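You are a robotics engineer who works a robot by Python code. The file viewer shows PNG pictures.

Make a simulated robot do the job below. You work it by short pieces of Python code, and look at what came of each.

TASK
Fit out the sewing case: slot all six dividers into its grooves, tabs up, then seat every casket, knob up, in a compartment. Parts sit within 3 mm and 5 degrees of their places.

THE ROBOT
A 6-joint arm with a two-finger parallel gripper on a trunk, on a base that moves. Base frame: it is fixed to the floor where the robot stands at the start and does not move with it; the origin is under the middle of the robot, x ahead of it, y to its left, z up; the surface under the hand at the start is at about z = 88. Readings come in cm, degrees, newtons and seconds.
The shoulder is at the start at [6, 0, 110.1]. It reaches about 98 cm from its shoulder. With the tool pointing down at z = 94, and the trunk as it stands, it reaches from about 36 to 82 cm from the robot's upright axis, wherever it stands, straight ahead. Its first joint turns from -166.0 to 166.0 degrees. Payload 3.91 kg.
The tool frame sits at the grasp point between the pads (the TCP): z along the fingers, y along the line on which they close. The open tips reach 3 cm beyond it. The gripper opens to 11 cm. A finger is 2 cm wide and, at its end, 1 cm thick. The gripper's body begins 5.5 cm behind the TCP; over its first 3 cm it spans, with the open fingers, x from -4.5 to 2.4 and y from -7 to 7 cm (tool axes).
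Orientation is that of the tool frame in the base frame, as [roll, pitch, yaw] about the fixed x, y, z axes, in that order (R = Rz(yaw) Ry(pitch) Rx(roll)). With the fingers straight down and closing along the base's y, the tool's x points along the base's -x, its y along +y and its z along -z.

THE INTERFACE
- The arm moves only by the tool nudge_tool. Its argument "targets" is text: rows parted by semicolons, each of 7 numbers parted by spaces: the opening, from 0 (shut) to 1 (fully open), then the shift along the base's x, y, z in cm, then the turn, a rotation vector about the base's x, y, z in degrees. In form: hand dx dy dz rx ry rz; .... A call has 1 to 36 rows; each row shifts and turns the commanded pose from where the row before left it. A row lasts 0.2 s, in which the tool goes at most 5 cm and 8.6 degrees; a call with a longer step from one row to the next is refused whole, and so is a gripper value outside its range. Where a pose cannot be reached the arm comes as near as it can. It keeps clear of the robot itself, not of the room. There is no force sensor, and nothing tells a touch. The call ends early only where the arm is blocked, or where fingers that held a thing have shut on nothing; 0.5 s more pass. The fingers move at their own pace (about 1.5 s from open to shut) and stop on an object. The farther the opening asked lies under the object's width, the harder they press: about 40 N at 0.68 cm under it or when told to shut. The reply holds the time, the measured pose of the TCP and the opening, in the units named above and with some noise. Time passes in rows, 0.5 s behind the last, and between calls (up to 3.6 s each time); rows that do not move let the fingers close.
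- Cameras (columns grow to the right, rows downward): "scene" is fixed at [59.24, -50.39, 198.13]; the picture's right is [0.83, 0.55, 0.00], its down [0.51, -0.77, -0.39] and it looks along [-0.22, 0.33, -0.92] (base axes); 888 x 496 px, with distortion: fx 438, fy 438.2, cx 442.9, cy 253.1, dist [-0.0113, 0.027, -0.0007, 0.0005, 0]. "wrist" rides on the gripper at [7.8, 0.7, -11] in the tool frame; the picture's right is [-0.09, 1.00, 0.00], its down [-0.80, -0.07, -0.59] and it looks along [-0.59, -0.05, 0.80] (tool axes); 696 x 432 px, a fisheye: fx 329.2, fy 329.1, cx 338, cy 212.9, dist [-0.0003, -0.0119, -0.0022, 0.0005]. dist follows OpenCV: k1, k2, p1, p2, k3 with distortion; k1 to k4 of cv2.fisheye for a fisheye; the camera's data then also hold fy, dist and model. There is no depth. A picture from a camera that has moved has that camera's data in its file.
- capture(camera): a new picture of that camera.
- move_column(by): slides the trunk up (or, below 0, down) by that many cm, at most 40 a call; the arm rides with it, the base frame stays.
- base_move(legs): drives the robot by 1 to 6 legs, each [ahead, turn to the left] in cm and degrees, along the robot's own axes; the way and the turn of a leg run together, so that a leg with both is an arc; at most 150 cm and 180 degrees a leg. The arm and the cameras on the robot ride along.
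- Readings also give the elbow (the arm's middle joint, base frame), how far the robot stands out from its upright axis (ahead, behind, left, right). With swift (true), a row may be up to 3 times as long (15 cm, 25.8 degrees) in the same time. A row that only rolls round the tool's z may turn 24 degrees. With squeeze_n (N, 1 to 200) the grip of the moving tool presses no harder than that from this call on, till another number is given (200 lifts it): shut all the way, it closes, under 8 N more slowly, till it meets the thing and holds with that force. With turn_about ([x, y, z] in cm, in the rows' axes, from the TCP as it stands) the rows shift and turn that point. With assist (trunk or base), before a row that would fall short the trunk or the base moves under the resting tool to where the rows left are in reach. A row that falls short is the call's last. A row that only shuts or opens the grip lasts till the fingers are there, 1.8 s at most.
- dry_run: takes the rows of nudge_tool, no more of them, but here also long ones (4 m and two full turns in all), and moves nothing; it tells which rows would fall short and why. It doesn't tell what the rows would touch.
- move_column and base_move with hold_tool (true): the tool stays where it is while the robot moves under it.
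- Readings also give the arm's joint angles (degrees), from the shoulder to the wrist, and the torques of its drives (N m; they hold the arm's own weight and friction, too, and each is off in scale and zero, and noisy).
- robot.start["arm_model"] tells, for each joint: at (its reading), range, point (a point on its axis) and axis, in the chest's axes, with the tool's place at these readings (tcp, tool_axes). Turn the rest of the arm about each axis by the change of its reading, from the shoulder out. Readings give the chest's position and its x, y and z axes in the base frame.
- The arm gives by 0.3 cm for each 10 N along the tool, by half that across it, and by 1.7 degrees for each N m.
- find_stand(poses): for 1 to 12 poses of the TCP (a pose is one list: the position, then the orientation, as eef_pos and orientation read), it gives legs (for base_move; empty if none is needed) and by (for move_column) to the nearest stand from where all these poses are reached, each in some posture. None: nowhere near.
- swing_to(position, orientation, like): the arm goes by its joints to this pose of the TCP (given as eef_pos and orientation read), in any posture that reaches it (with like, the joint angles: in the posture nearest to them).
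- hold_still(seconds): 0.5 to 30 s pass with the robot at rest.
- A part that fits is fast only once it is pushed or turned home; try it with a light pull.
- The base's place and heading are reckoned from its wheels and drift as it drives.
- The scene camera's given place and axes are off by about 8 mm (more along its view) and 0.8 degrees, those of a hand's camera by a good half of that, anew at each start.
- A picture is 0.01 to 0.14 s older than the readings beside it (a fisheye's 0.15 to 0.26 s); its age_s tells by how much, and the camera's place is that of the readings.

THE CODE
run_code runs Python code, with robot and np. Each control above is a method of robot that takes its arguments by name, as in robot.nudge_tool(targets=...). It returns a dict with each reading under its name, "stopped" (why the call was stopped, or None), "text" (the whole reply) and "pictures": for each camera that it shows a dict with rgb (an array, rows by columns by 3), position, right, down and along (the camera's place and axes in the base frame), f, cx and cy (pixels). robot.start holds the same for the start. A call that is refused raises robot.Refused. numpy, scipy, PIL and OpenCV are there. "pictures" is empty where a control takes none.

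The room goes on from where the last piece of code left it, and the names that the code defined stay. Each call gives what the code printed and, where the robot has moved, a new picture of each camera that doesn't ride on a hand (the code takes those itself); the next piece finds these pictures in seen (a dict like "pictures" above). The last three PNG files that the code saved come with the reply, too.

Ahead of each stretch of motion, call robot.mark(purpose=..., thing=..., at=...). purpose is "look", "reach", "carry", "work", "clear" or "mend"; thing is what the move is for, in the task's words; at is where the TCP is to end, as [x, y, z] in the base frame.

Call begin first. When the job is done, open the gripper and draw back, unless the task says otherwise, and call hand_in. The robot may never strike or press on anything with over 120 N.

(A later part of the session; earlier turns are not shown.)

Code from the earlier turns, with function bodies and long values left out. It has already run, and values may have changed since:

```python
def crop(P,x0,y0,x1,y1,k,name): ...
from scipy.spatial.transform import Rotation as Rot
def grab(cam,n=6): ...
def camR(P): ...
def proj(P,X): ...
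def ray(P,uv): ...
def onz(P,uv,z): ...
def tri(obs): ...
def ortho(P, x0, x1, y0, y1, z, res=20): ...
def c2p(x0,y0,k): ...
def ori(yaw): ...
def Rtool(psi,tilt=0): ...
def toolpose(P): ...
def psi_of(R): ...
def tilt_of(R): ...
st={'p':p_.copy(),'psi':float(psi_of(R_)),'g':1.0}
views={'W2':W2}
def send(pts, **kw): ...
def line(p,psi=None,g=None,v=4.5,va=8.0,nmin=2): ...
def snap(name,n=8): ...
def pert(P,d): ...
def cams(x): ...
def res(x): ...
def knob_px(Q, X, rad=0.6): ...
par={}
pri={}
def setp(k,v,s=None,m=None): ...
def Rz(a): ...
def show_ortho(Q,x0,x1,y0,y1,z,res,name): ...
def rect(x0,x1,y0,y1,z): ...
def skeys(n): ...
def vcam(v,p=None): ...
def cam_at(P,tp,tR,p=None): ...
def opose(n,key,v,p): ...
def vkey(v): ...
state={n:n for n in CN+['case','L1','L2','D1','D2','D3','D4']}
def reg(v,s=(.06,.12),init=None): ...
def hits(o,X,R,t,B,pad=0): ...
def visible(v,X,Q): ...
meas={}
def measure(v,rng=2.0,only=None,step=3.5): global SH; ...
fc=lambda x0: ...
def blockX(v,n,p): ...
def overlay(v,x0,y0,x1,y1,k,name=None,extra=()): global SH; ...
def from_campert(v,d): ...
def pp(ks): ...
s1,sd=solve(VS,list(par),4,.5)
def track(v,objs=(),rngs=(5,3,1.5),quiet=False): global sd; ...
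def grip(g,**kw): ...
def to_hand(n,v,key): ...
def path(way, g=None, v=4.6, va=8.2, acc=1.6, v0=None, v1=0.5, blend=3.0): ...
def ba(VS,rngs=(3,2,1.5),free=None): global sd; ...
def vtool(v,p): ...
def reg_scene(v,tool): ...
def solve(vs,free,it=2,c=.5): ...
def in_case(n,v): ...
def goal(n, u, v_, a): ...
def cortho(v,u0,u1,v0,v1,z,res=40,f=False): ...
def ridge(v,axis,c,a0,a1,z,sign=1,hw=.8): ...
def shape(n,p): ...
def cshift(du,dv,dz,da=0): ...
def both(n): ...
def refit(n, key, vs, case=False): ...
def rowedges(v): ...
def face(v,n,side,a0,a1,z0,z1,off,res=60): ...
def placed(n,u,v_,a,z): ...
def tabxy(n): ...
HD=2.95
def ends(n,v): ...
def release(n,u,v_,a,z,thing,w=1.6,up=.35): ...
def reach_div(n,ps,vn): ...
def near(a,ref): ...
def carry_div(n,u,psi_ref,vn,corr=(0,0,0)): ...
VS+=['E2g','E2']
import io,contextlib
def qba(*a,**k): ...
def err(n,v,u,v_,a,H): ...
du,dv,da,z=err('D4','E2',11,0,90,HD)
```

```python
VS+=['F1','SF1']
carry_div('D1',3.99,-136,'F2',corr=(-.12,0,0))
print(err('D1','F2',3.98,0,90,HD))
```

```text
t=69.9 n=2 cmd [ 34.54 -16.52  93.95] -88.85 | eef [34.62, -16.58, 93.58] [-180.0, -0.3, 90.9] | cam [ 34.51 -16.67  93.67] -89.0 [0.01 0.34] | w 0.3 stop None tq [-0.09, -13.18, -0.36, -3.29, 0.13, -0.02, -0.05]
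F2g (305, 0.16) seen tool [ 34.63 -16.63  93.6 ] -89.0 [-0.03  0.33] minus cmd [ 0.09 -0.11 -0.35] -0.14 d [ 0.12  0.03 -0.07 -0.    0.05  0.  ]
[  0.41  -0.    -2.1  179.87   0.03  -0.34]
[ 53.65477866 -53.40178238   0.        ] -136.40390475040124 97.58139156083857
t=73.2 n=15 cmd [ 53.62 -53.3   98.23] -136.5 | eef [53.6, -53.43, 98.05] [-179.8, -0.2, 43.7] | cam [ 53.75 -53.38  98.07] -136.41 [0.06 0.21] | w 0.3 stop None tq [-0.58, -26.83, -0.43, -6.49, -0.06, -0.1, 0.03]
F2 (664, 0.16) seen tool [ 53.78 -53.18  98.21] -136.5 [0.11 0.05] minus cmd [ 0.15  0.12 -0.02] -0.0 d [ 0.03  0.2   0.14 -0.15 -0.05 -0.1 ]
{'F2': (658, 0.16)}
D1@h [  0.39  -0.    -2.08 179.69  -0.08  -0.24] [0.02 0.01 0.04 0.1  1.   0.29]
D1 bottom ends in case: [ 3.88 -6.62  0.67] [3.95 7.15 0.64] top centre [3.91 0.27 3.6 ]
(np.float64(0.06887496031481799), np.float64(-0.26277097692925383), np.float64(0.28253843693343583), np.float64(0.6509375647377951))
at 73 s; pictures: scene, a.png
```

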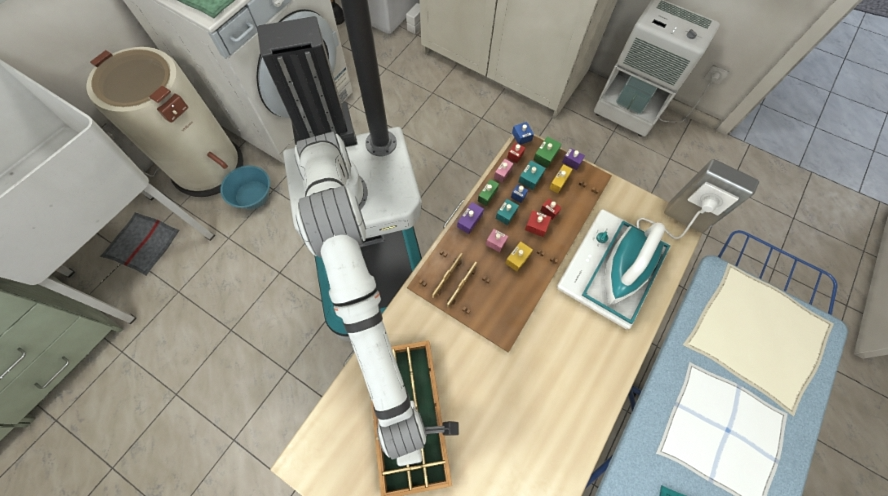

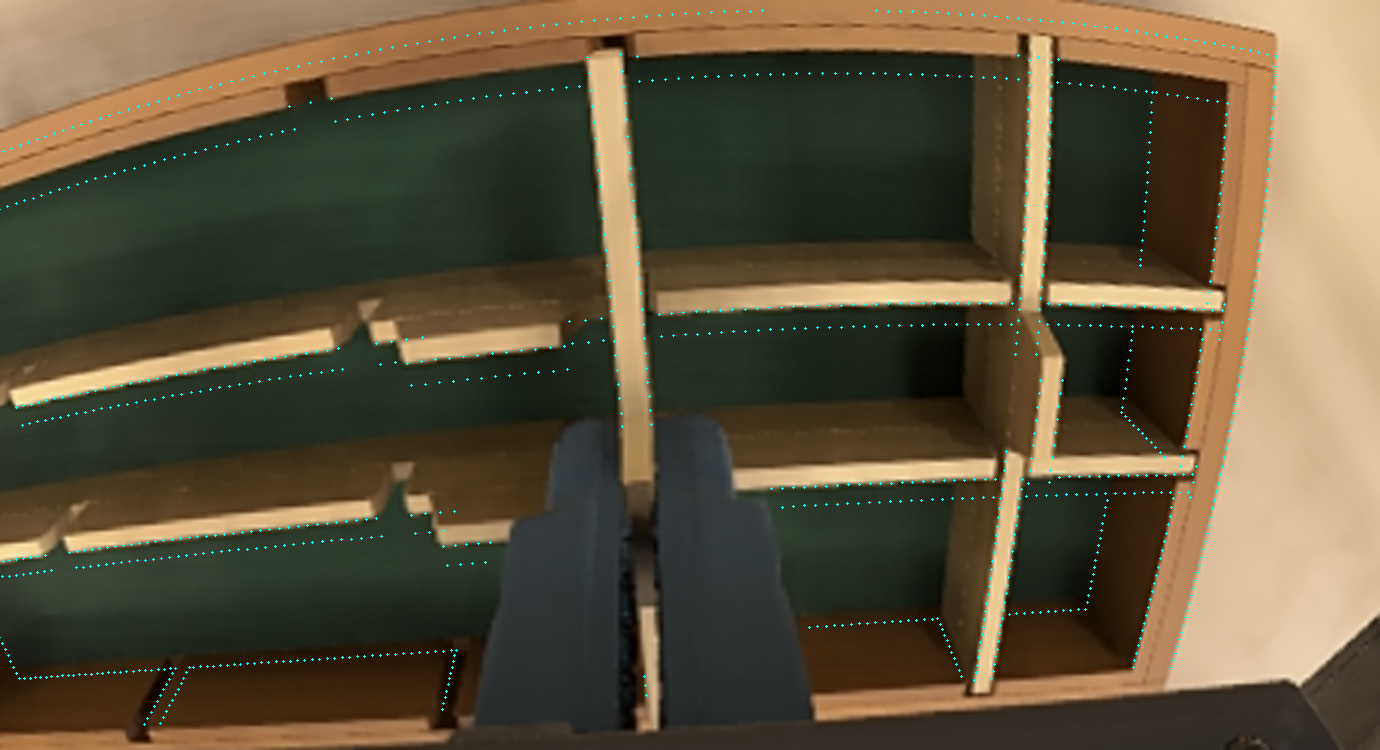

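```python
def score(v,only=None):
    Q=vcam(v); s=0
    for n,(ei,ts,uv,nr,wt) in meas[v].items():
        if only and n not in only: continue
        r0=((proj(Q,blockX(v,n,par))-uv)*nr).sum(1); s+=(wt*np.exp(-.5*(r0/.6)**2)).sum()
    return s
def track(v,objs=(),quiet=False):
    global sd
    if 'state' not in views[v]: reg(v,(.08,.12))
    P=views[v]; e=np.array(P['reading']['eef_pos']); eR=Rot.from_euler('xyz',P['reading']['orientation'],degrees=True).as_matrix()
    m=np.r_[(e-P['tp'])/2,np.degrees(Rot.from_matrix(eR@P['tR'].T).as_rotvec())/2]; pri['v_'+v]=(m,np.array([.07]*3+[.09]*3))
    near_=[n for n,k in P['state'].items() if np.linalg.norm(opose(n,k,v,par)[1][:2]-e[:2])<32]
    o0={k:par[k].copy() for k in objs}; best=[]
    for dx,dy in((0,0),(.25,0),(-.25,0),(0,.25),(0,-.25)):
        par['v_'+v]=m+[dx,dy,0,0,0,0]; par.update({k:x.copy() for k,x in o0.items()})
        for rng in(4,3,1.5):
            measure(v,rng,near_); s1,sd_=solve([v],['v_'+v]+(list(objs) if rng<4 else []),2,max(.5,rng/3))
        best.append((score(v),{k:par[k].copy() for k in ['v_'+v]+list(objs)}))
    sc_=[int(b[0]) for b in best]; par.update(best[int(np.argmax(sc_))][1])
    measure(v,1.5,near_); s1,sd_=solve([v],['v_'+v]+list(objs),2,.5)
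    sd.update(sd_); tp,tR=vtool(v,par)
    if not quiet: print(v,s1[v],sc_,'seen tool',tp.round(2),round(psi_of(tR),2),tilt_of(tR).round(2),'minus cmd',(tp-views[v]['cmd'][0]).round(2),round(near(psi_of(tR),views[v]['cmd'][1])-views[v]['cmd'][1],2),'d',(par['v_'+v]-m).round(2))
    return tp,tR
for v in VS:
    if v[0] not in 'SW':
        P=views[v]; e=np.array(P['reading']['eef_pos']); eR=Rot.from_euler('xyz',P['reading']['orientation'],degrees=True).as_matrix()
        pri['v_'+v]=(np.r_[(e-P['tp'])/2,np.degrees(Rot.from_matrix(eR@P['tR'].T).as_rotvec())/2],np.array([.07]*3+[.09]*3))
track('F2'); VS+=['F2g','F2']; qba(VS,(2,1.5)); pp(['case','case_s','gv','gu','L1@c','L2@c','D4@c','D1@h','mount'])
ends('D1','F2'); print(np.round(err('D1','F2',3.98,0,90,HD),2)); overlay('F2',130,0,590,250,3,'a.png');
```

```text
F2 (1137, 0.16) [786, 523, 910, 522, 911] seen tool [ 53.5  -53.47  98.2 ] -136.51 [0.08 0.1 ] minus cmd [-0.13 -0.16 -0.03] -0.0 d [-0.18 -0.06  0.14 -0.15 -0.05 -0.15]
case [ 50.66 -50.8  -46.47] [0.03 0.03 0.04]
case_s [14.81  6.54  1.07 92.47 89.48  0.73  0.41] [0.01 0.01 0.   0.05 0.05 0.01 0.  ]
gv [-1.25  2.25] [0.01 0.01]
gu [-9.   -1.    3.99 11.  ] [0.01 0.01 0.01 0.01]
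L1@c [ 0.01 -1.24  0.01 -0.06  0.25  0.02] [0.01 0.01 0.01 0.04 0.19 0.08]
L2@c [ 0.02  2.29  0.04  0.03  0.12 -0.03] [0.01 0.01 0.02 0.03 0.17 0.09]
D4@c [11.03  0.04  0.01 89.97  0.04  0.02] [0.02 0.02 0.05 0.12 0.28 0.18]
D1@h [  0.39   0.01  -2.08 179.75  -0.07  -0.21] [0.03 0.01 0.04 0.1  1.   0.29]
mount [-0.18  0.44  0.83 -0.07 -0.18 -0.38] [0.01 0.03 0.04 0.03 0.03 0.04]
D1 bottom ends in case: [ 3.92 -6.98  0.7 ] [3.99 6.78 0.68] top centre [ 3.97 -0.1   3.64]
[0.02 0.1  0.29 0.69]
at 73 s; pictures: a.png
```

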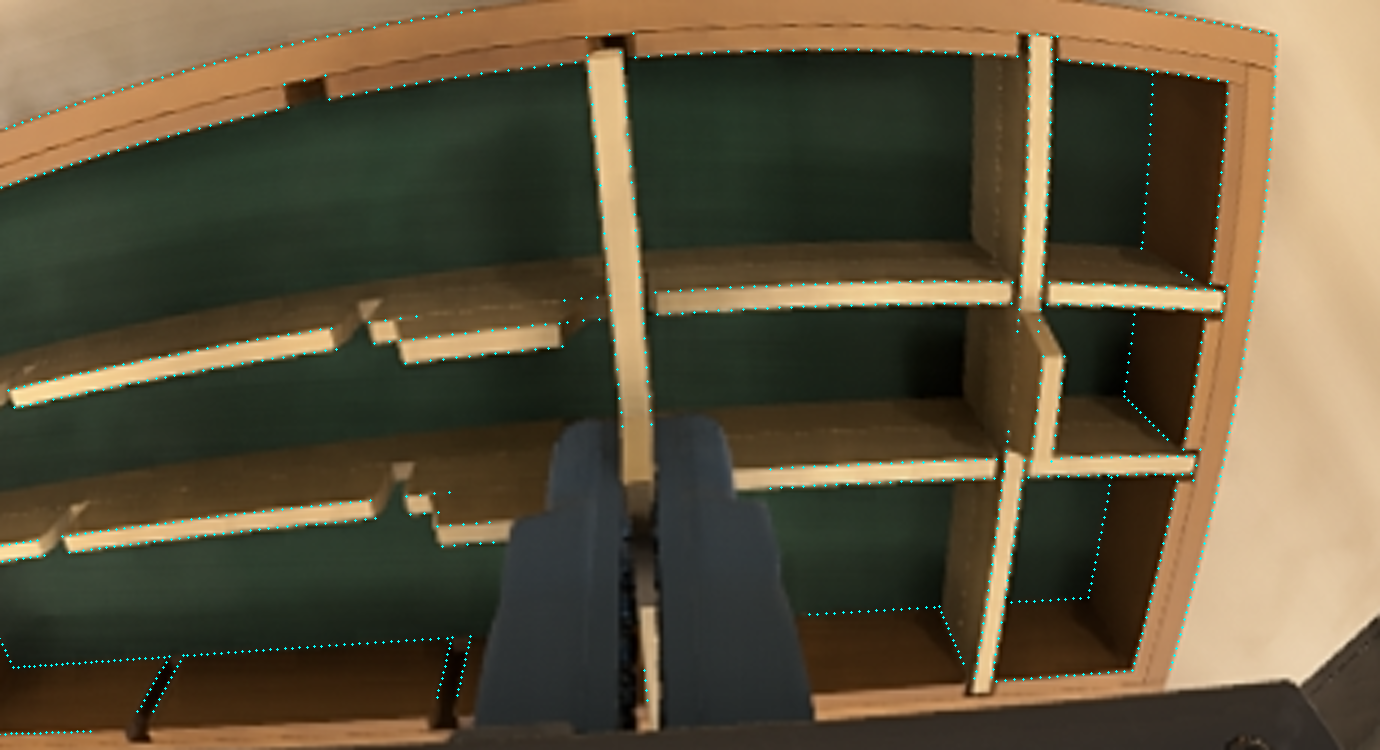

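```python
r=send([(0,*cshift(.01,.07,-d,.35)) for d in(.2,.45,.7,1.0,1.3)])
snap('F3'); track('F3'); ends('D1','F3'); print(np.round(err('D1','F3',4,0,90,HD),2)); overlay('F3',130,0,590,250,2,'a.png');
```

```text
t=74.7 n=5 cmd [ 53.68 -53.26  96.93] -136.15 | eef [53.82, -53.33, 96.74] [-179.8, -0.2, 43.8] | cam [ 53.9  -53.31  96.75] -136.39 [0.05 0.23] | w 0.3 stop None tq [-0.14, -27.0, -0.31, -6.47, 0.07, -0.11, 0.04]
F3 (1123, 0.14) [937, 365, 936, 367, 937] seen tool [ 53.8  -53.39  96.71] -136.46 [-0.04  0.21] minus cmd [ 0.12 -0.13 -0.22] -0.31 d [-0.06 -0.07 -0.04 -0.04  0.07 -0.17]
D1 bottom ends in case: [ 4.   -6.78 -0.78] [ 4.06  6.99 -0.8 ] top centre [4.04 0.11 2.16]
[-0.03 -0.11  0.23 -0.79]
at 75 s; pictures: scene, a.png
```

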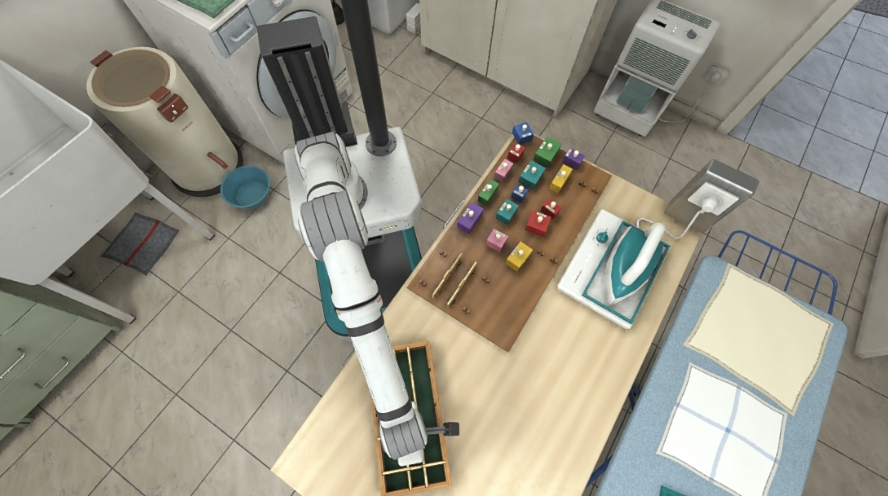

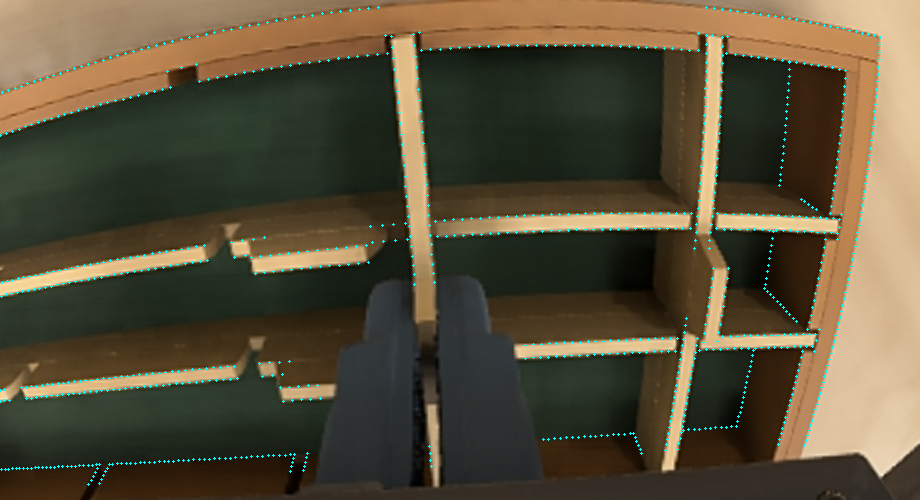

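```python
r=send([(0,*cshift(-.03,-.05,-d,0.05)) for d in(.4,.9,1.4,1.9,2.3,2.5)])
snap('F4'); track('F4'); ends('D1','F4'); overlay('F4',130,0,590,250,2,'a.png');
```

```text
t=76.0 n=6 cmd [ 53.63 -53.27  94.43] -136.1 | eef [53.83, -53.45, 94.63] [-179.9, -0.3, 43.8] | cam [ 53.67 -53.39  94.63] -136.34 [0.21 0.2 ] | w 0.3 stop None tq [-0.15, -20.41, -0.36, -4.59, 0.14, -0.31, -0.01]
F4 (1089, 0.24) [827, 825, 822, 825, 824] seen tool [ 53.75 -53.43  94.63] -136.4 [0.1  0.27] minus cmd [ 0.12 -0.16  0.2 ] -0.3 d [-0.   -0.02 -0.    0.03  0.08 -0.13]
D1 bottom ends in case: [ 4.01 -6.84 -2.87] [ 4.06  6.93 -2.86] top centre [4.05 0.04 0.08]
at 76 s; pictures: scene, a.png
```

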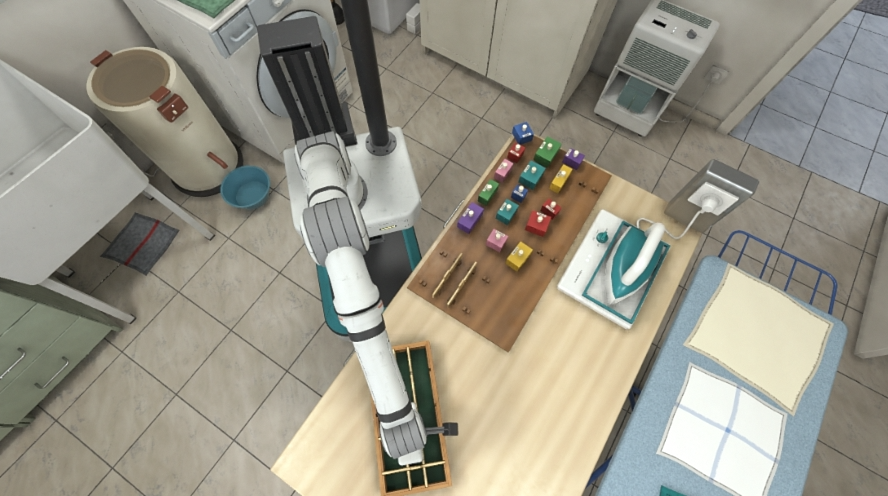

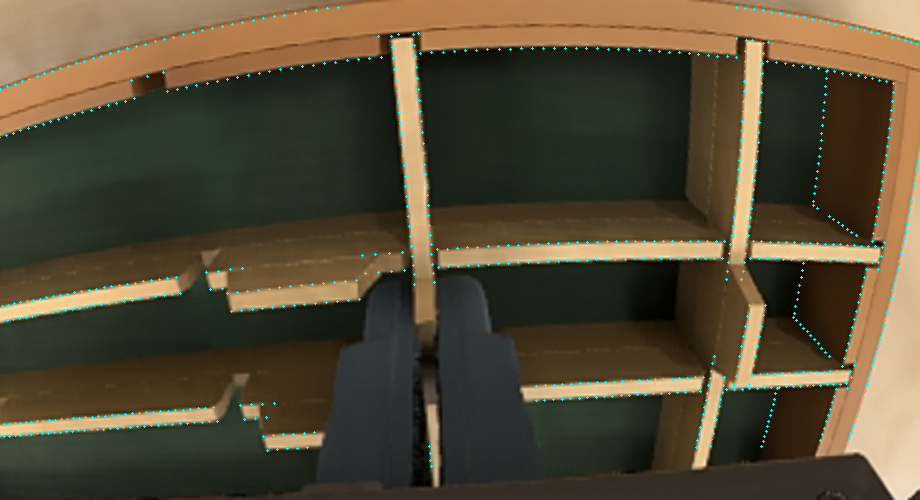

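```python
for v in('E2','F2','C3','C1','E1','F1','A1','A2','B1'): pri['v_'+v][1][:]=[.13]*3+[.15]*3
VS+=['F3']
def settle(rows,n=2): return rows+[rows[-1]]*n
def reach_div(n,ps,vn,off=0):
    t=tabxy(n)+[0,off,0]; robot.mark(purpose='reach',thing='short divider',at=[t[0],t[1],93.8])
    send(settle(path([(st['p'][0],st['p'][1],100.5,st['psi']),(t[0]-.05,t[1],100.5,ps),(t[0]-.05,t[1],94.0,ps)],v0=1.2,blend=2.5),1))
    both(vn); overlay(vn,130,0,660,250,2,'a.png')
    tp,tR=vtool(vn,par); print('tab - tool',(t-tp)[:2].round(2),round(ps-psi_of(tR),2))
def carry_div(n,u,psi_ref,vn,corr=(0,0,0)):
    p=st['p']+[corr[0],corr[1],0]; ps=st['psi']+corr[2]
    send(([(st['g'],*p,ps)] if any(corr) else [])+[(0,*p,ps)])
    snap(vn+'g'); setp(n+'_b',par[n],[.3,.3,2]); state[n]=n+'_b'; track(vn+'g',[n+'_b'])
    to_hand(n,vn+'g',n+'@h'); pri[n+'@h'][1][:]=[.1,.1,.04,1,1,.3]; print(par[n+'@h'].round(2))
    gp,gpsi=goal(n,u,0,90); gpsi=near(gpsi,psi_ref); zh=par['case_s'][3]+HD-par[n+'@h'][2]; print(gp,gpsi,zh)
    robot.mark(purpose='carry',thing='short divider',at=[gp[0],gp[1],zh-HD])
    x,y=gp[0]-.07,gp[1]+.13
    send(settle(path([(p[0],p[1],102.5,ps),(x,y,102.5,gpsi),(x,y,zh+.2+.45,gpsi)],v0=.8,v1=.25,blend=2.2)))
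    snap(vn); track(vn); qba([vn],(2,1.5),[n+'@h','v_'+vn]); pp([n+'@h']); ends(n,vn); overlay(vn,130,0,590,250,3,'a.png'); print(np.round(err(n,vn,u,0,90,HD),2))
release('D1',4.03,0.03,90,0.02,'short divider',up=.4)
reach_div('D3',par['D3'][2],'G1',.15)
```

```text
t=76.9 n=2 cmd [ 53.63 -53.27  94.83] -136.1 | eef [53.88, -53.25, 94.71] [-179.8, -0.4, 44.1] | cam [ 53.61 -53.36  94.7 ] -135.88 [0.2  0.22] | w 1.59 stop None tq [-0.06, -26.76, -0.3, -6.58, 0.04, 0.0, -0.01]
t=80.1 n=15 cmd [ 43.63 -17.17  94.  ] -88.83 | eef [43.75, -17.36, 93.7] [179.9, -0.3, 91.1] | cam [ 43.74 -17.45  93.71] -88.77 [0.13 0.26] | w 1.59 stop None tq [0.25, -17.76, -0.38, -3.96, 0.1, -0.1, -0.05]
G1 (245, 0.22) [208, 113, 203, 208, 199] seen tool [ 43.71 -17.28  93.8 ] -88.74 [0.08 0.31] minus cmd [ 0.08 -0.11 -0.2 ] 0.09 d [-0.03  0.13  0.09  0.03  0.03  0.1 ]
tab - tool [-0.03  0.11] -0.09
at 80 s; pictures: scene, a.png
```

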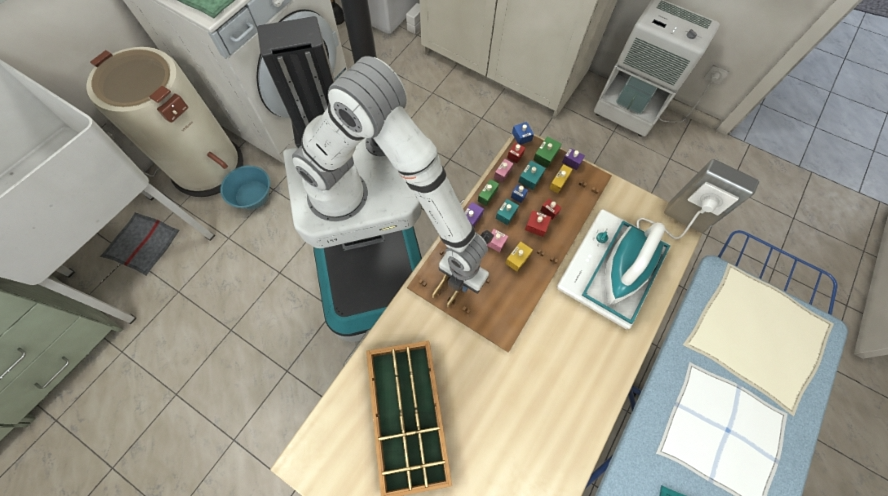

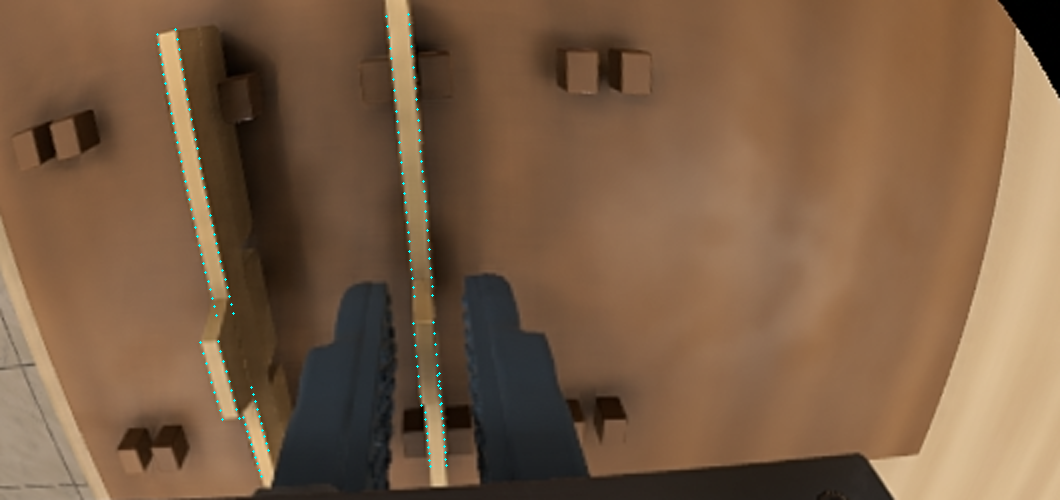

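```python
carry_div('D3',-1,43,'G2',corr=(-.03,.27,0))
```

```text
t=81.0 n=2 cmd [ 43.6 -16.9  94. ] -88.83 | eef [43.55, -17.06, 93.82] [179.9, -0.2, 91.0] | cam [ 43.62 -17.02  93.9 ] -88.87 [0.11 0.3 ] | w 0.29 stop None tq [-0.09, -17.17, -0.34, -3.71, 0.09, 0.14, -0.06]
G2g (205, 0.18) [185, 94, 91, 185, 185] seen tool [ 43.62 -17.08  93.86] -88.82 [0.09 0.29] minus cmd [ 0.02 -0.18 -0.14] 0.02 d [ 0.03 -0.04 -0.    0.04  0.01  0.12]
[-0.22  0.01 -2.4  -0.08 -0.1  -0.29]
[ 50.13021519 -49.9259234    0.        ] 43.60760168227975 97.81502746698165
t=85.9 n=24 cmd [ 50.06 -49.8   98.46] 43.61 | eef [50.27, -49.76, 98.17] [-179.9, -0.4, -136.3] | cam [ 50.16 -49.7   97.96] 43.65 [-0.22 -0.36] | w 0.29 stop None tq [-0.25, -24.36, -0.37, -6.26, -0.05, 0.01, 0.03]
G2 (1321, 0.2) [1034, 753, 1033, 440, 1034] seen tool [ 50.13 -49.83  98.17] 43.49 [-0.21 -0.37] minus cmd [ 0.07 -0.03 -0.29] -0.12 d [-0.08 -0.1   0.11 -0.02 -0.01 -0.19]
D3@h [-0.23  0.01 -2.38 -0.12 -0.17 -0.2 ] [0.03 0.01 0.04 0.07 1.   0.3 ]
D3 bottom ends in case: [-1.07 -6.85  0.4 ] [-1.03  6.91  0.35] top centre [-1.06  0.04  3.32]
[ 0.05 -0.03  0.16  0.37]
at 86 s; pictures: scene, a.png
```

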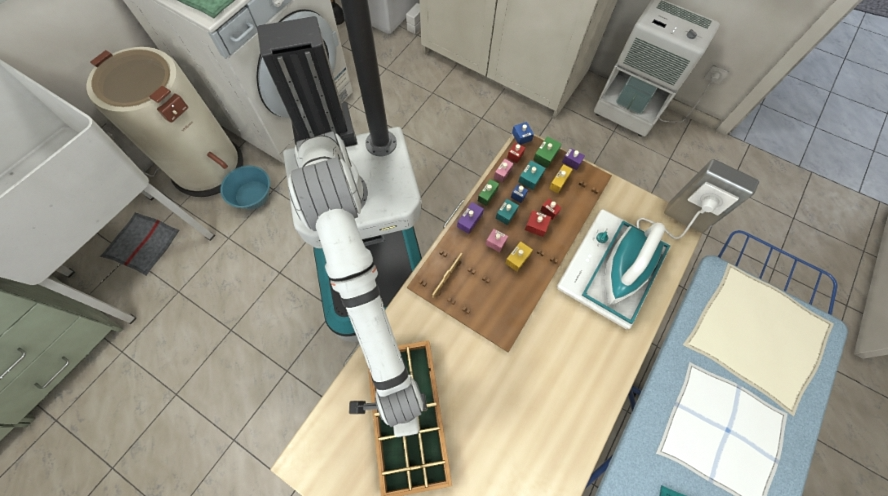

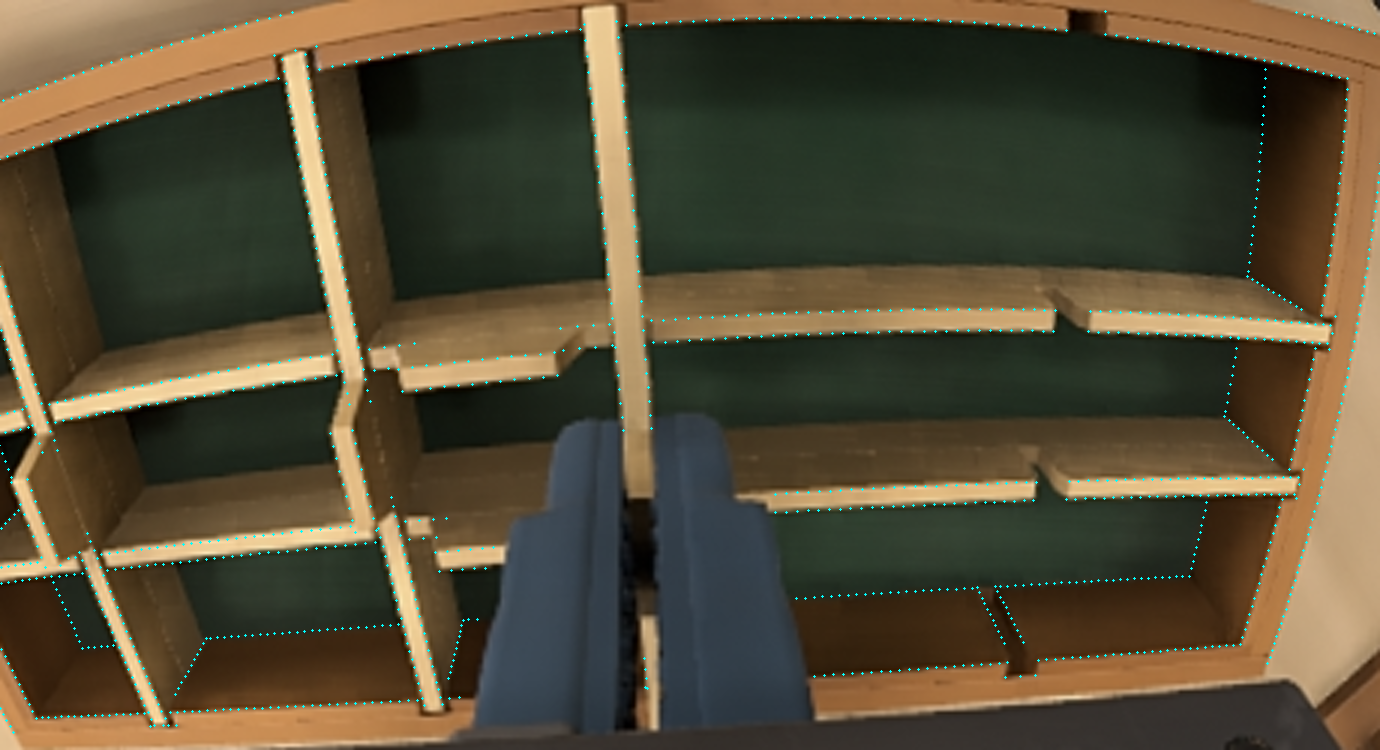

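```python
def endrow(n,v):
    R,t=opose(n,views[v]['state'][n],v,par); Q=vcam(v); L=par['ds'][0]
    u=proj(Q,np.array([[-L,0,0],[L,0,0]])@R.T+t); u=u[u[:,1].argmin()]
    c=int(round(u[0])); r0=max(0,int(u[1])-6); pr=views[v]['rgbf'][r0:r0+13,c-2:c+3,2].mean(1); d=np.diff(pr); j=d.argmax()
    jj=np.arange(max(j-1,0),j+2); w=np.clip(d[jj],0,None); print(n,v,'model row',u[1].round(2),'seen',(r0+.5+(w*jj).sum()/w.sum()).round(2),pr.round())
for n,v in(('D4','E2'),('D1','F2'),('D1','F3'),('D3','G2g'),('D3','G2')): endrow(n,v)
VS+=['G1','SG1','G2']; qba(VS,(2,1.5)); pp(['case','case_s','ds','L1@c','L2@c','D4@c','D1@c','D3@h','D3','D2','mount']); endrow('D3','G2'); print(np.round(err('D3','G2',-1,0,90,HD),2))
crop(views['G2'],290,0,370,40,12,'a.png')
```

```text
D4 E2 model row 25.16 seen 21.46 [ 11.   8.  13. 121. 103.  89. 104. 133. 137. 136. 135. 135. 135.]
D1 F2 model row 17.41 seen 16.13 [ 77.   6.   8.  13.  13.  49. 111. 103. 116. 137. 136. 135. 136.]
D1 F3 model row 17.41 seen 18.72 [ 66.  66.  62.  62.  61.  41.  71.  77. 117. 138. 135. 133. 134.]
D3 G2g model row 2.13 seen 1.44 [ 45.  64. 116. 130. 126. 125. 126. 126. 127. 126. 126. 127. 126.]
D3 G2 model row 1.87 seen 1.79 [ 64.  62. 129. 156. 149. 148. 148. 149. 149. 148. 148. 147. 148.]
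case [ 50.67 -50.78 -46.43] [0.03 0.03 0.04]
case_s [14.8   6.54  1.07 92.42 89.45  0.74  0.41] [0.01 0.01 0.   0.04 0.05 0.01 0.  ]
ds [6.88 0.51] [0.01 0.01]
L1@c [ 0.   -1.25 -0.02 -0.04  0.17  0.03] [0.01 0.   0.01 0.01 0.15 0.03]
L2@c [ 0.    2.27 -0.04  0.01  0.12  0.06] [0.01 0.   0.01 0.01 0.14 0.03]
D4@c [11.04  0.04 -0.   89.95 -0.    0.04] [0.01 0.01 0.02 0.09 0.16 0.15]
D1@c [ 4.03 -0.01 -0.01 90.08  0.03 -0.01] [0.01 0.03 0.04 0.09 0.25 0.18]
D3@h [-0.24  0.01 -2.39 -0.09 -0.16 -0.22] [0.04 0.01 0.04 0.08 1.   0.3 ]
D3 [ 43.67 -16.83 -88.82] [0.02 0.02 0.05]
D2 [ 39.17 -16.93 -88.81] [0.02 0.02 0.05]
mount [-0.18  0.41  0.88 -0.09 -0.17 -0.4 ] [0.01 0.03 0.03 0.03 0.04 0.04]
D3 G2 model row 1.21 seen 1.79 [ 64.  62. 129. 156. 149. 148. 148. 149. 149. 148. 148. 147. 148.]
[0.05 0.   0.14 0.41]
at 86 s; pictures: a.png
```

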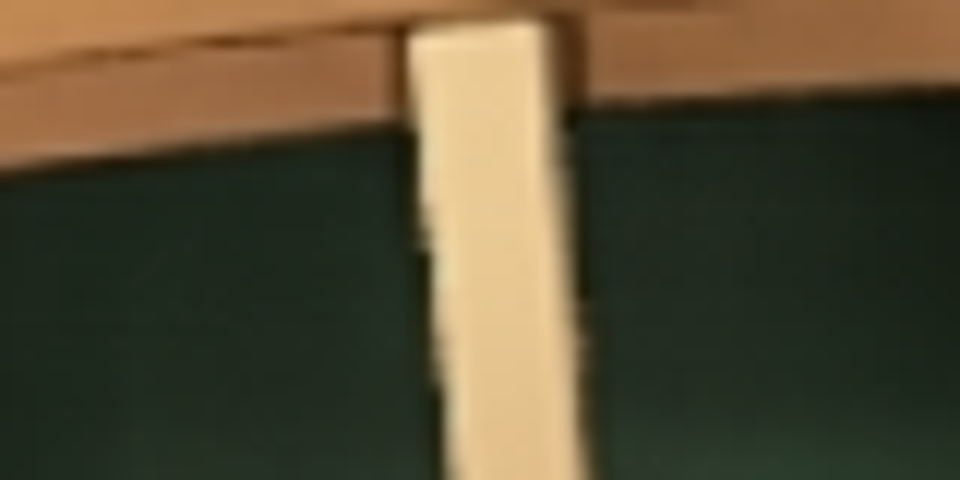

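```python
r=send([(0,*cshift(.05,.015,-d,.2)) for d in(.2,.45,.75,1.05)])
snap('G3'); track('G3'); ends('D3','G3'); print(np.round(err('D3','G3',-1,0,90,HD),2)); overlay('G3',130,0,590,250,2,'a.png');
```

```text
t=87.0 n=4 cmd [ 50.11 -49.82  97.41] 43.81 | eef [50.24, -49.93, 97.23] [179.7, -0.4, -136.3] | cam [ 50.07 -50.02  97.22] 43.67 [-0.53  0.13] | w 0.29 stop None tq [1.16, -23.77, -0.36, -7.38, -0.31, -0.83, -0.05]
G3 (1266, 0.13) [826, 1092, 397, 602, 651] seen tool [ 50.17 -49.92  97.52] 43.52 [-0.19 -0.29] minus cmd [ 0.07 -0.1   0.11] -0.29 d [ 0.02  0.05  0.29 -0.32 -0.32 -0.16]
D3 bottom ends in case: [-0.98 -6.92 -0.22] [-0.95  6.85 -0.25] top centre [-0.98 -0.03  2.71]
[-0.04  0.04  0.14 -0.24]
at 87 s; pictures: scene, a.png
```

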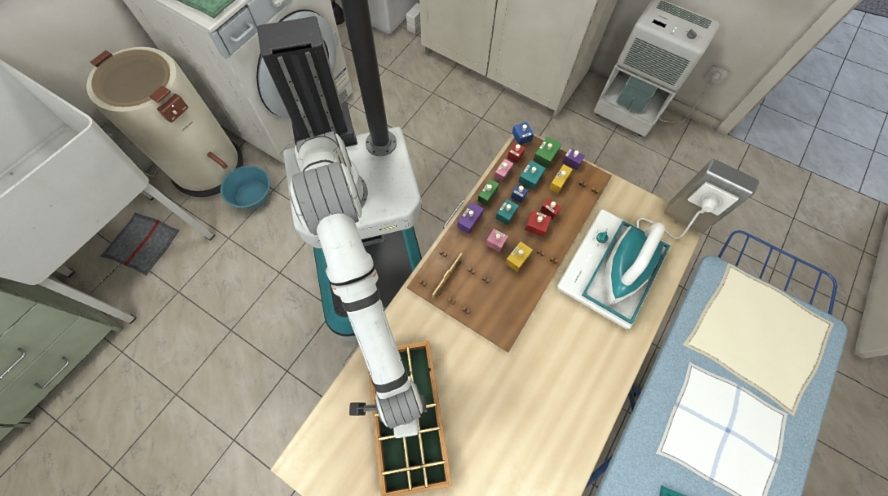

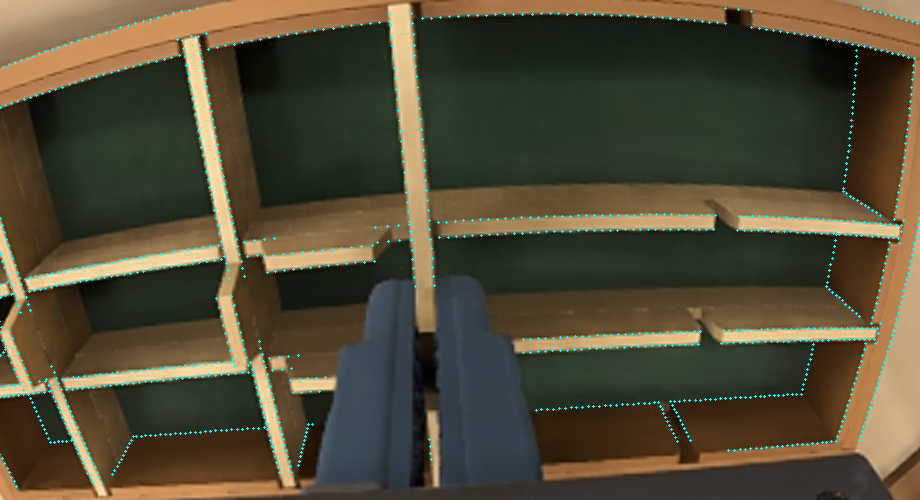

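```python
for i in range(4):
    o=robot.capture(camera='wrist'); P=o['pictures']['wrist']; print(o['taken'],P['age_s'],P['position'])
snap('G3b'); track('G3b'); ends('D3','G3b'); print(np.round(err('D3','G3b',-1,0,90,HD),2)); endrow('D3','G3b')
```

```text
0.19 [ 44.02 -54.95 108.31]
 0.19 [ 44.02 -54.95 108.31]
 0.19 [ 44.02 -54.95 108.31]
 0.19 [ 44.02 -54.95 108.31]
G3b (1266, 0.13) [838, 1090, 396, 602, 649] seen tool [ 50.17 -49.92  97.52] 43.52 [-0.19 -0.29] minus cmd [ 0.07 -0.1   0.11] -0.29 d [ 0.02  0.05  0.29 -0.33 -0.32 -0.16]
D3 bottom ends in case: [-0.98 -6.92 -0.22] [-0.95  6.85 -0.25] top centre [-0.98 -0.03  2.71]
[-0.04  0.04  0.14 -0.24]
D3 G3b model row 1.21 seen 1.8 [ 69.  71. 126. 153. 148. 146. 146. 146. 147. 147. 146. 147. 147.]
at 87 s; pictures: none, as the robot has not moved
```

```python
r=send(settle([(0,*cshift(-.09,.04,-d,0)) for d in(.1,.4,.8)],1))
snap('G4'); track('G4'); ends('D3','G4'); print(np.round(err('D3','G4',-1,0,90,HD),2))
```

```text
t=87.9 n=4 cmd [ 50.07 -49.73  96.61] 43.81 | eef [50.16, -49.89, 96.5] [180.0, -0.3, -136.3] | cam [ 50.12 -49.87  96.56] 43.67 [-0.18 -0.28] | w 0.29 stop None tq [1.54, -23.15, -0.34, -5.62, -0.39, -0.17, 0.01]
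G4 (1257, 0.13) [1086, 1086, 554, 653, 1086] seen tool [ 50.16 -49.95  96.68] 43.56 [-0.23 -0.22] minus cmd [ 0.08 -0.22  0.06] -0.25 d [ 0.02 -0.07  0.15  0.02  0.03 -0.12]
D3 bottom ends in case: [-0.97 -6.94 -1.07] [-0.95  6.82 -1.09] top centre [-0.97 -0.06  1.87]
[-0.04  0.06  0.09 -1.08]
at 88 s; pictures: scene
```

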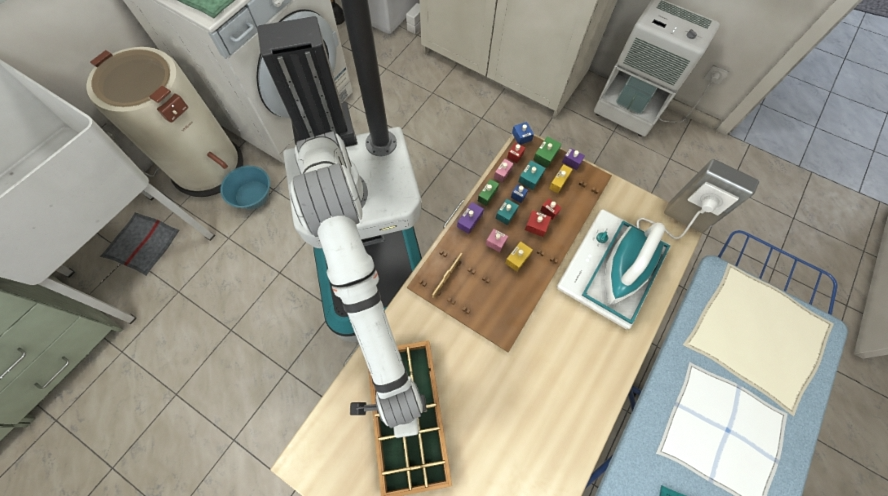

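```python
r=send([(0,*cshift(-.03,.08,-d,0)) for d in(.35,.85,1.35,1.75,2.0,2.12)])
snap('G5'); track('G5'); ends('D3','G5'); overlay('G5',130,0,590,250,2,'a.png');
```

```text
t=89.2 n=6 cmd [ 50.11 -49.65  94.49] 43.81 | eef [50.2, -49.86, 94.83] [-179.9, -0.2, -136.3] | cam [ 50.23 -49.83  94.97] 43.68 [-0.15 -0.16] | w 0.29 stop None tq [-1.63, -17.58, -0.42, -4.0, 0.26, -0.62, 0.04]
G5 (1262, 0.13) [1096, 791, 1096, 797, 1096] seen tool [ 50.15 -49.93  94.84] 43.57 [-0.07 -0.27] minus cmd [ 0.05 -0.28  0.35] -0.24 d [-0.06 -0.08 -0.06 -0.08 -0.04 -0.12]
D3 bottom ends in case: [-0.98 -6.92 -2.91] [-0.96  6.84 -2.92] top centre [-0.98 -0.04  0.03]
at 89 s; pictures: scene, a.png
```

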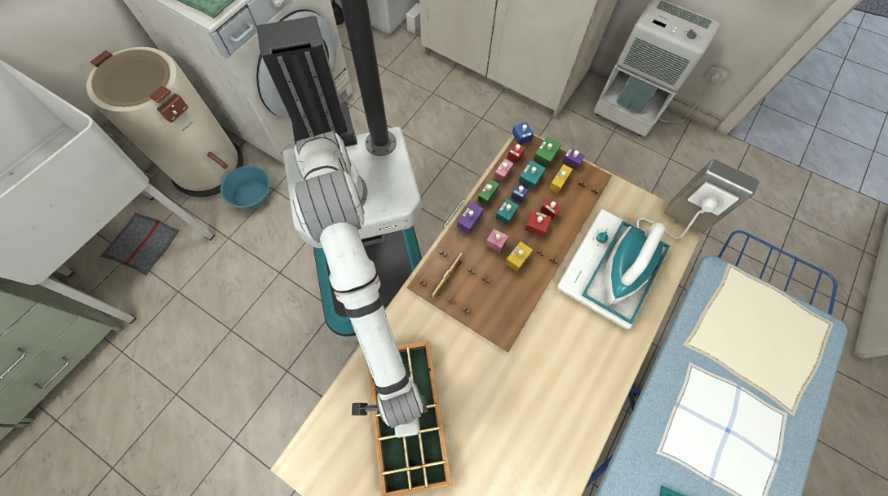

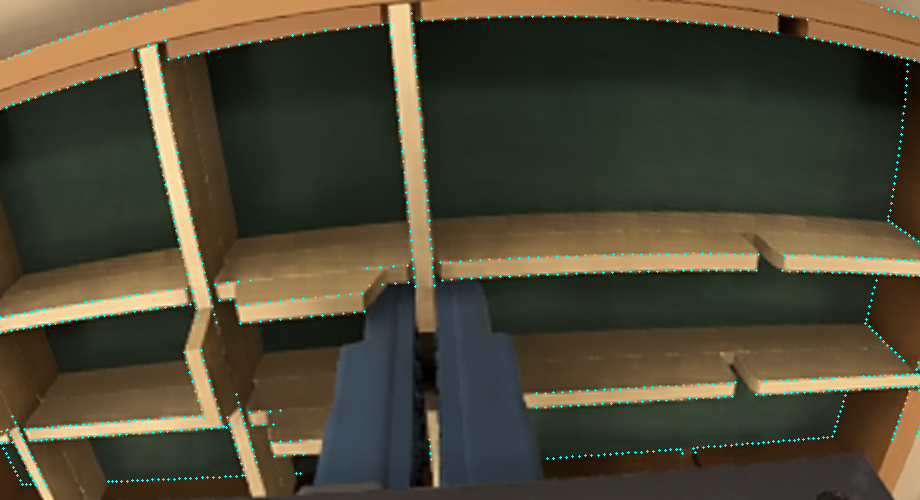

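```python
VS+=['G4']
robot.mark(purpose='clear',thing='short divider',at=[50.1,-49.8,100.5])
p=cshift(0,-.08,.5); send([(1.6/11,*p),(1.6/11,*p)]); placed('D3',-.98,-.03,90,0)
reach_div('D2',par['D2'][2],'H1',.4)
```

```text
t=90.2 n=2 cmd [ 50.05 -49.71  94.99] 43.81 | eef [50.27, -49.67, 94.66] [-179.9, -0.3, -136.3] | cam [ 50.18 -49.72  94.76] 43.71 [-0.19 -0.06] | w 1.61 stop None tq [-0.11, -24.97, -0.36, -6.0, 0.0, -0.02, 0.01]
t=94.9 n=22 cmd [ 39.13 -17.03  94.  ] -88.81 | eef [39.32, -17.25, 93.86] [-179.9, -0.1, 91.3] | cam [ 39.25 -17.31  93.94] -88.77 [-0.16  0.13] | w 1.61 stop None tq [0.25, -15.86, -0.36, -3.66, 0.11, -0.02, -0.05]
H1 (123, 0.29) [88, 87, 34, 89, 85] seen tool [ 39.33 -17.16  93.85] -88.69 [-0.14  0.12] minus cmd [ 0.21 -0.13 -0.15] 0.12 d [ 0.05  0.12 -0.05  0.01  0.    0.05]
tab - tool [-0.15  0.13] -0.12
at 95 s; pictures: scene, a.png
```

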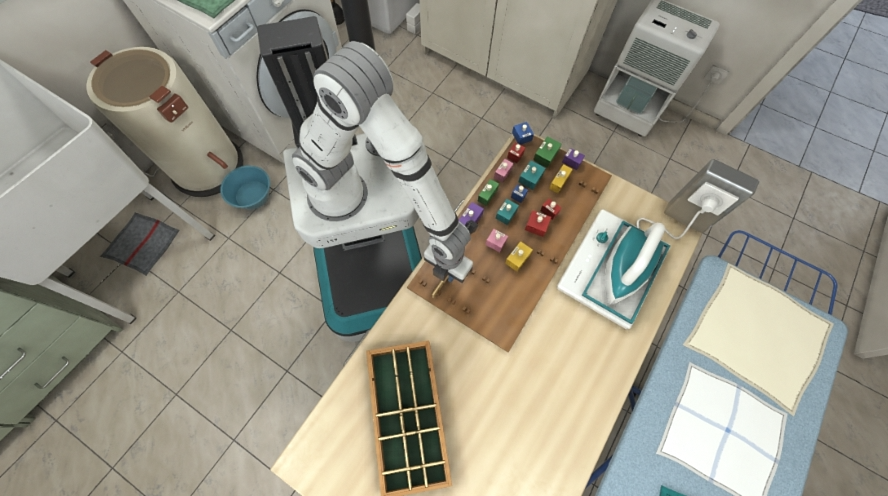

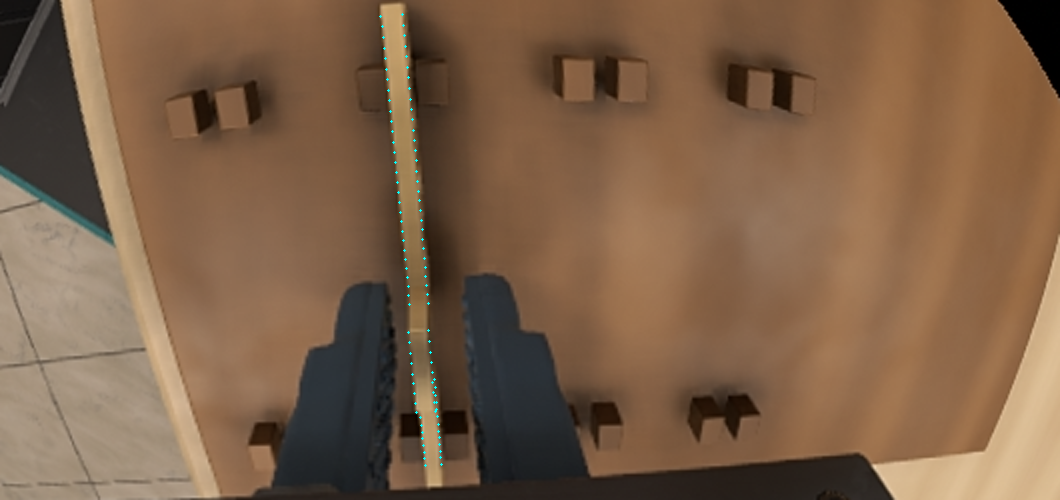

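```python
carry_div('D2',-9,43,'H2',corr=(-.15,0,0)); endrow('D2','H2')
```

```text
t=95.8 n=2 cmd [ 38.98 -17.03  94.  ] -88.81 | eef [39.25, -17.22, 93.78] [-179.9, -0.1, 91.3] | cam [ 39.14 -17.21  93.89] -88.65 [-0.03  0.18] | w 0.29 stop None tq [-0.06, -15.18, -0.4, -3.79, 0.05, -0.04, -0.03]
H2g (81, 0.17) [75, 38, 4, 75, 73] seen tool [ 39.19 -17.21  93.84] -88.68 [-0.07  0.14] minus cmd [ 0.21 -0.18 -0.16] 0.14 d [-0.    0.    0.01 -0.    0.   -0.  ]
[-0.23  0.02 -2.44 -0.11  0.06 -0.14]
[ 44.64985335 -44.11319026   0.        ] 43.68460303727815 97.81110230028742
t=100.7 n=24 cmd [ 44.58 -43.98  98.46] 43.69 | eef [44.72, -44.18, 98.45] [-179.7, -0.2, -136.5] | cam [ 44.73 -44.08  98.35] 43.51 [ 0.05 -0.26] | w 0.32 stop None tq [-0.33, -20.11, -0.37, -5.99, 0.03, -0.07, 0.03]
H2 (1261, 0.13) [1088, 775, 1088, 772, 1088] seen tool [ 44.65 -44.17  98.36] 43.43 [ 0.11 -0.42] minus cmd [ 0.07 -0.18 -0.1 ] -0.26 d [-0.08 -0.04 -0.04 -0.12 -0.05 -0.08]
D2@h [-0.24  0.01 -2.42 -0.14 -0.01 -0.05] [0.03 0.01 0.04 0.07 1.   0.29]
D2 bottom ends in case: [-8.95 -6.94  0.59] [-8.89  6.82  0.55] top centre [-8.94 -0.05  3.52]
[-0.08  0.06  0.28  0.57]
D2 H2 model row 1.4 seen 1.44 [ 77.  90. 122. 132. 131. 131. 131. 132. 133. 133. 133. 133. 133.]
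at 101 s; pictures: scene, a.png
```

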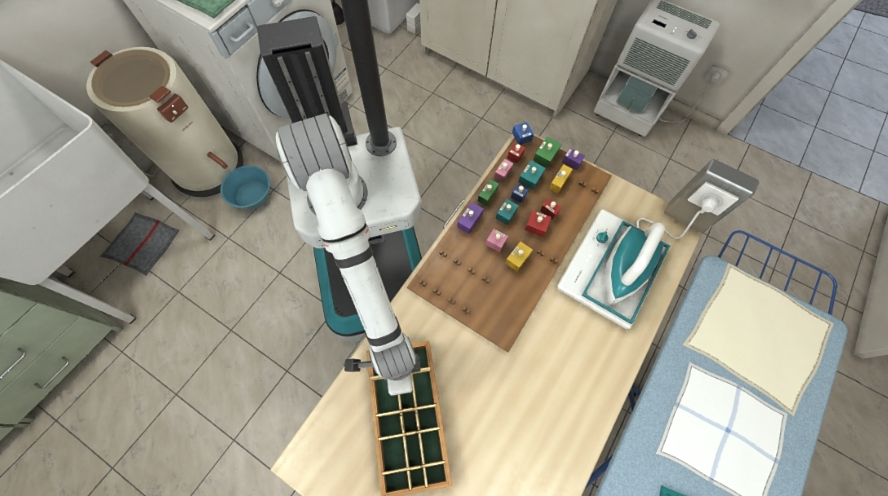

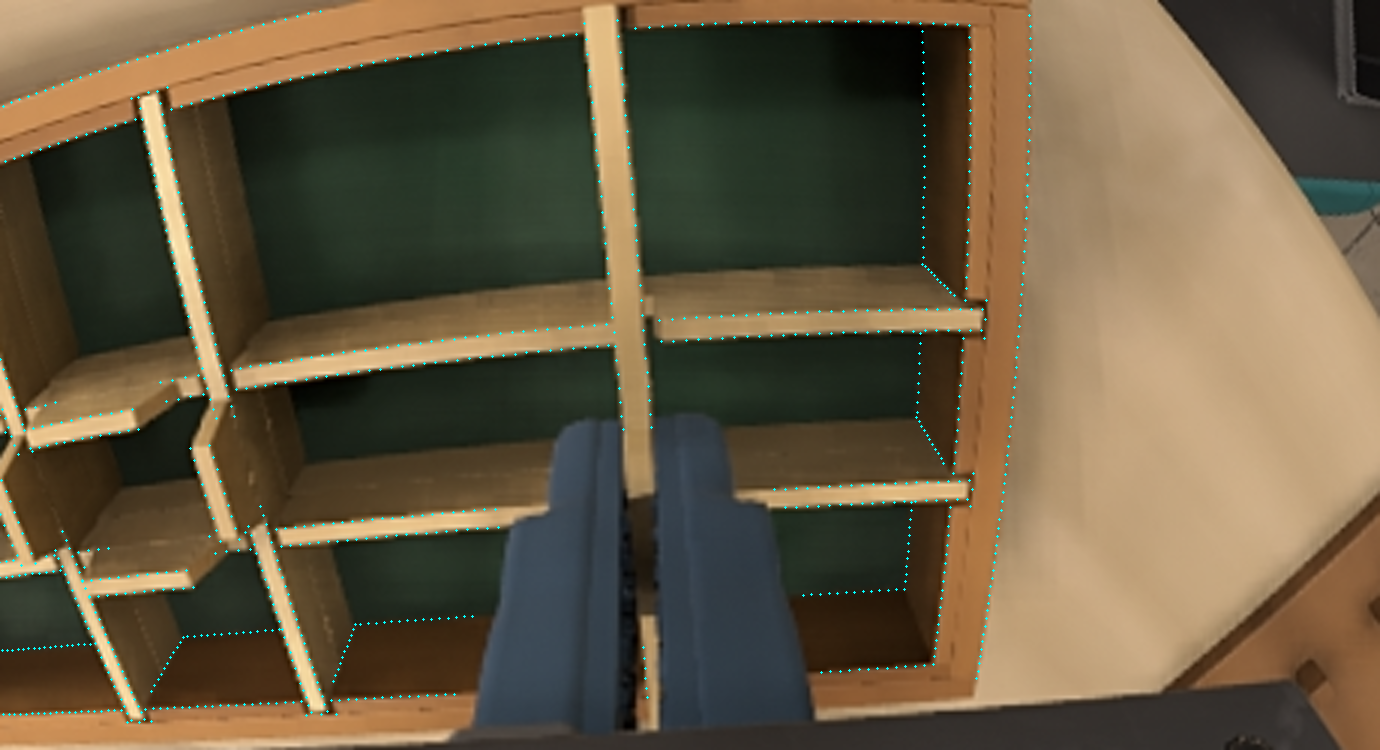

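```python
r=send(settle([(0,*cshift(-.11,.06,-d,.33)) for d in(.2,.45,.7,1.0,1.3)],1))
snap('H3'); track('H3'); ends('D2','H3'); print(np.round(err('D2','H3',-9,0,90,HD),2))
```

```text
t=102.0 n=6 cmd [ 44.55 -43.86  97.16] 44.02 | eef [44.79, -44.04, 97.0] [-179.8, -0.2, -136.1] | cam [ 44.66 -44.07  96.95] 43.98 [-0.13 -0.3 ] | w 0.32 stop None tq [-0.22, -21.44, -0.32, -5.48, 0.05, -0.19, -0.06]
H3 (1209, 0.14) [1048, 617, 870, 508, 1047] seen tool [ 44.65 -44.11  97.13] 43.74 [-0.07 -0.33] minus cmd [ 0.1  -0.25 -0.03] -0.28 d [-0.08 -0.05  0.15 -0.03 -0.   -0.2 ]
D2 bottom ends in case: [-8.98 -6.91 -0.64] [-8.98  6.86 -0.69] top centre [-8.99 -0.01  2.28]
[-0.02  0.03 -0.03 -0.67]
at 102 s; pictures: scene
```

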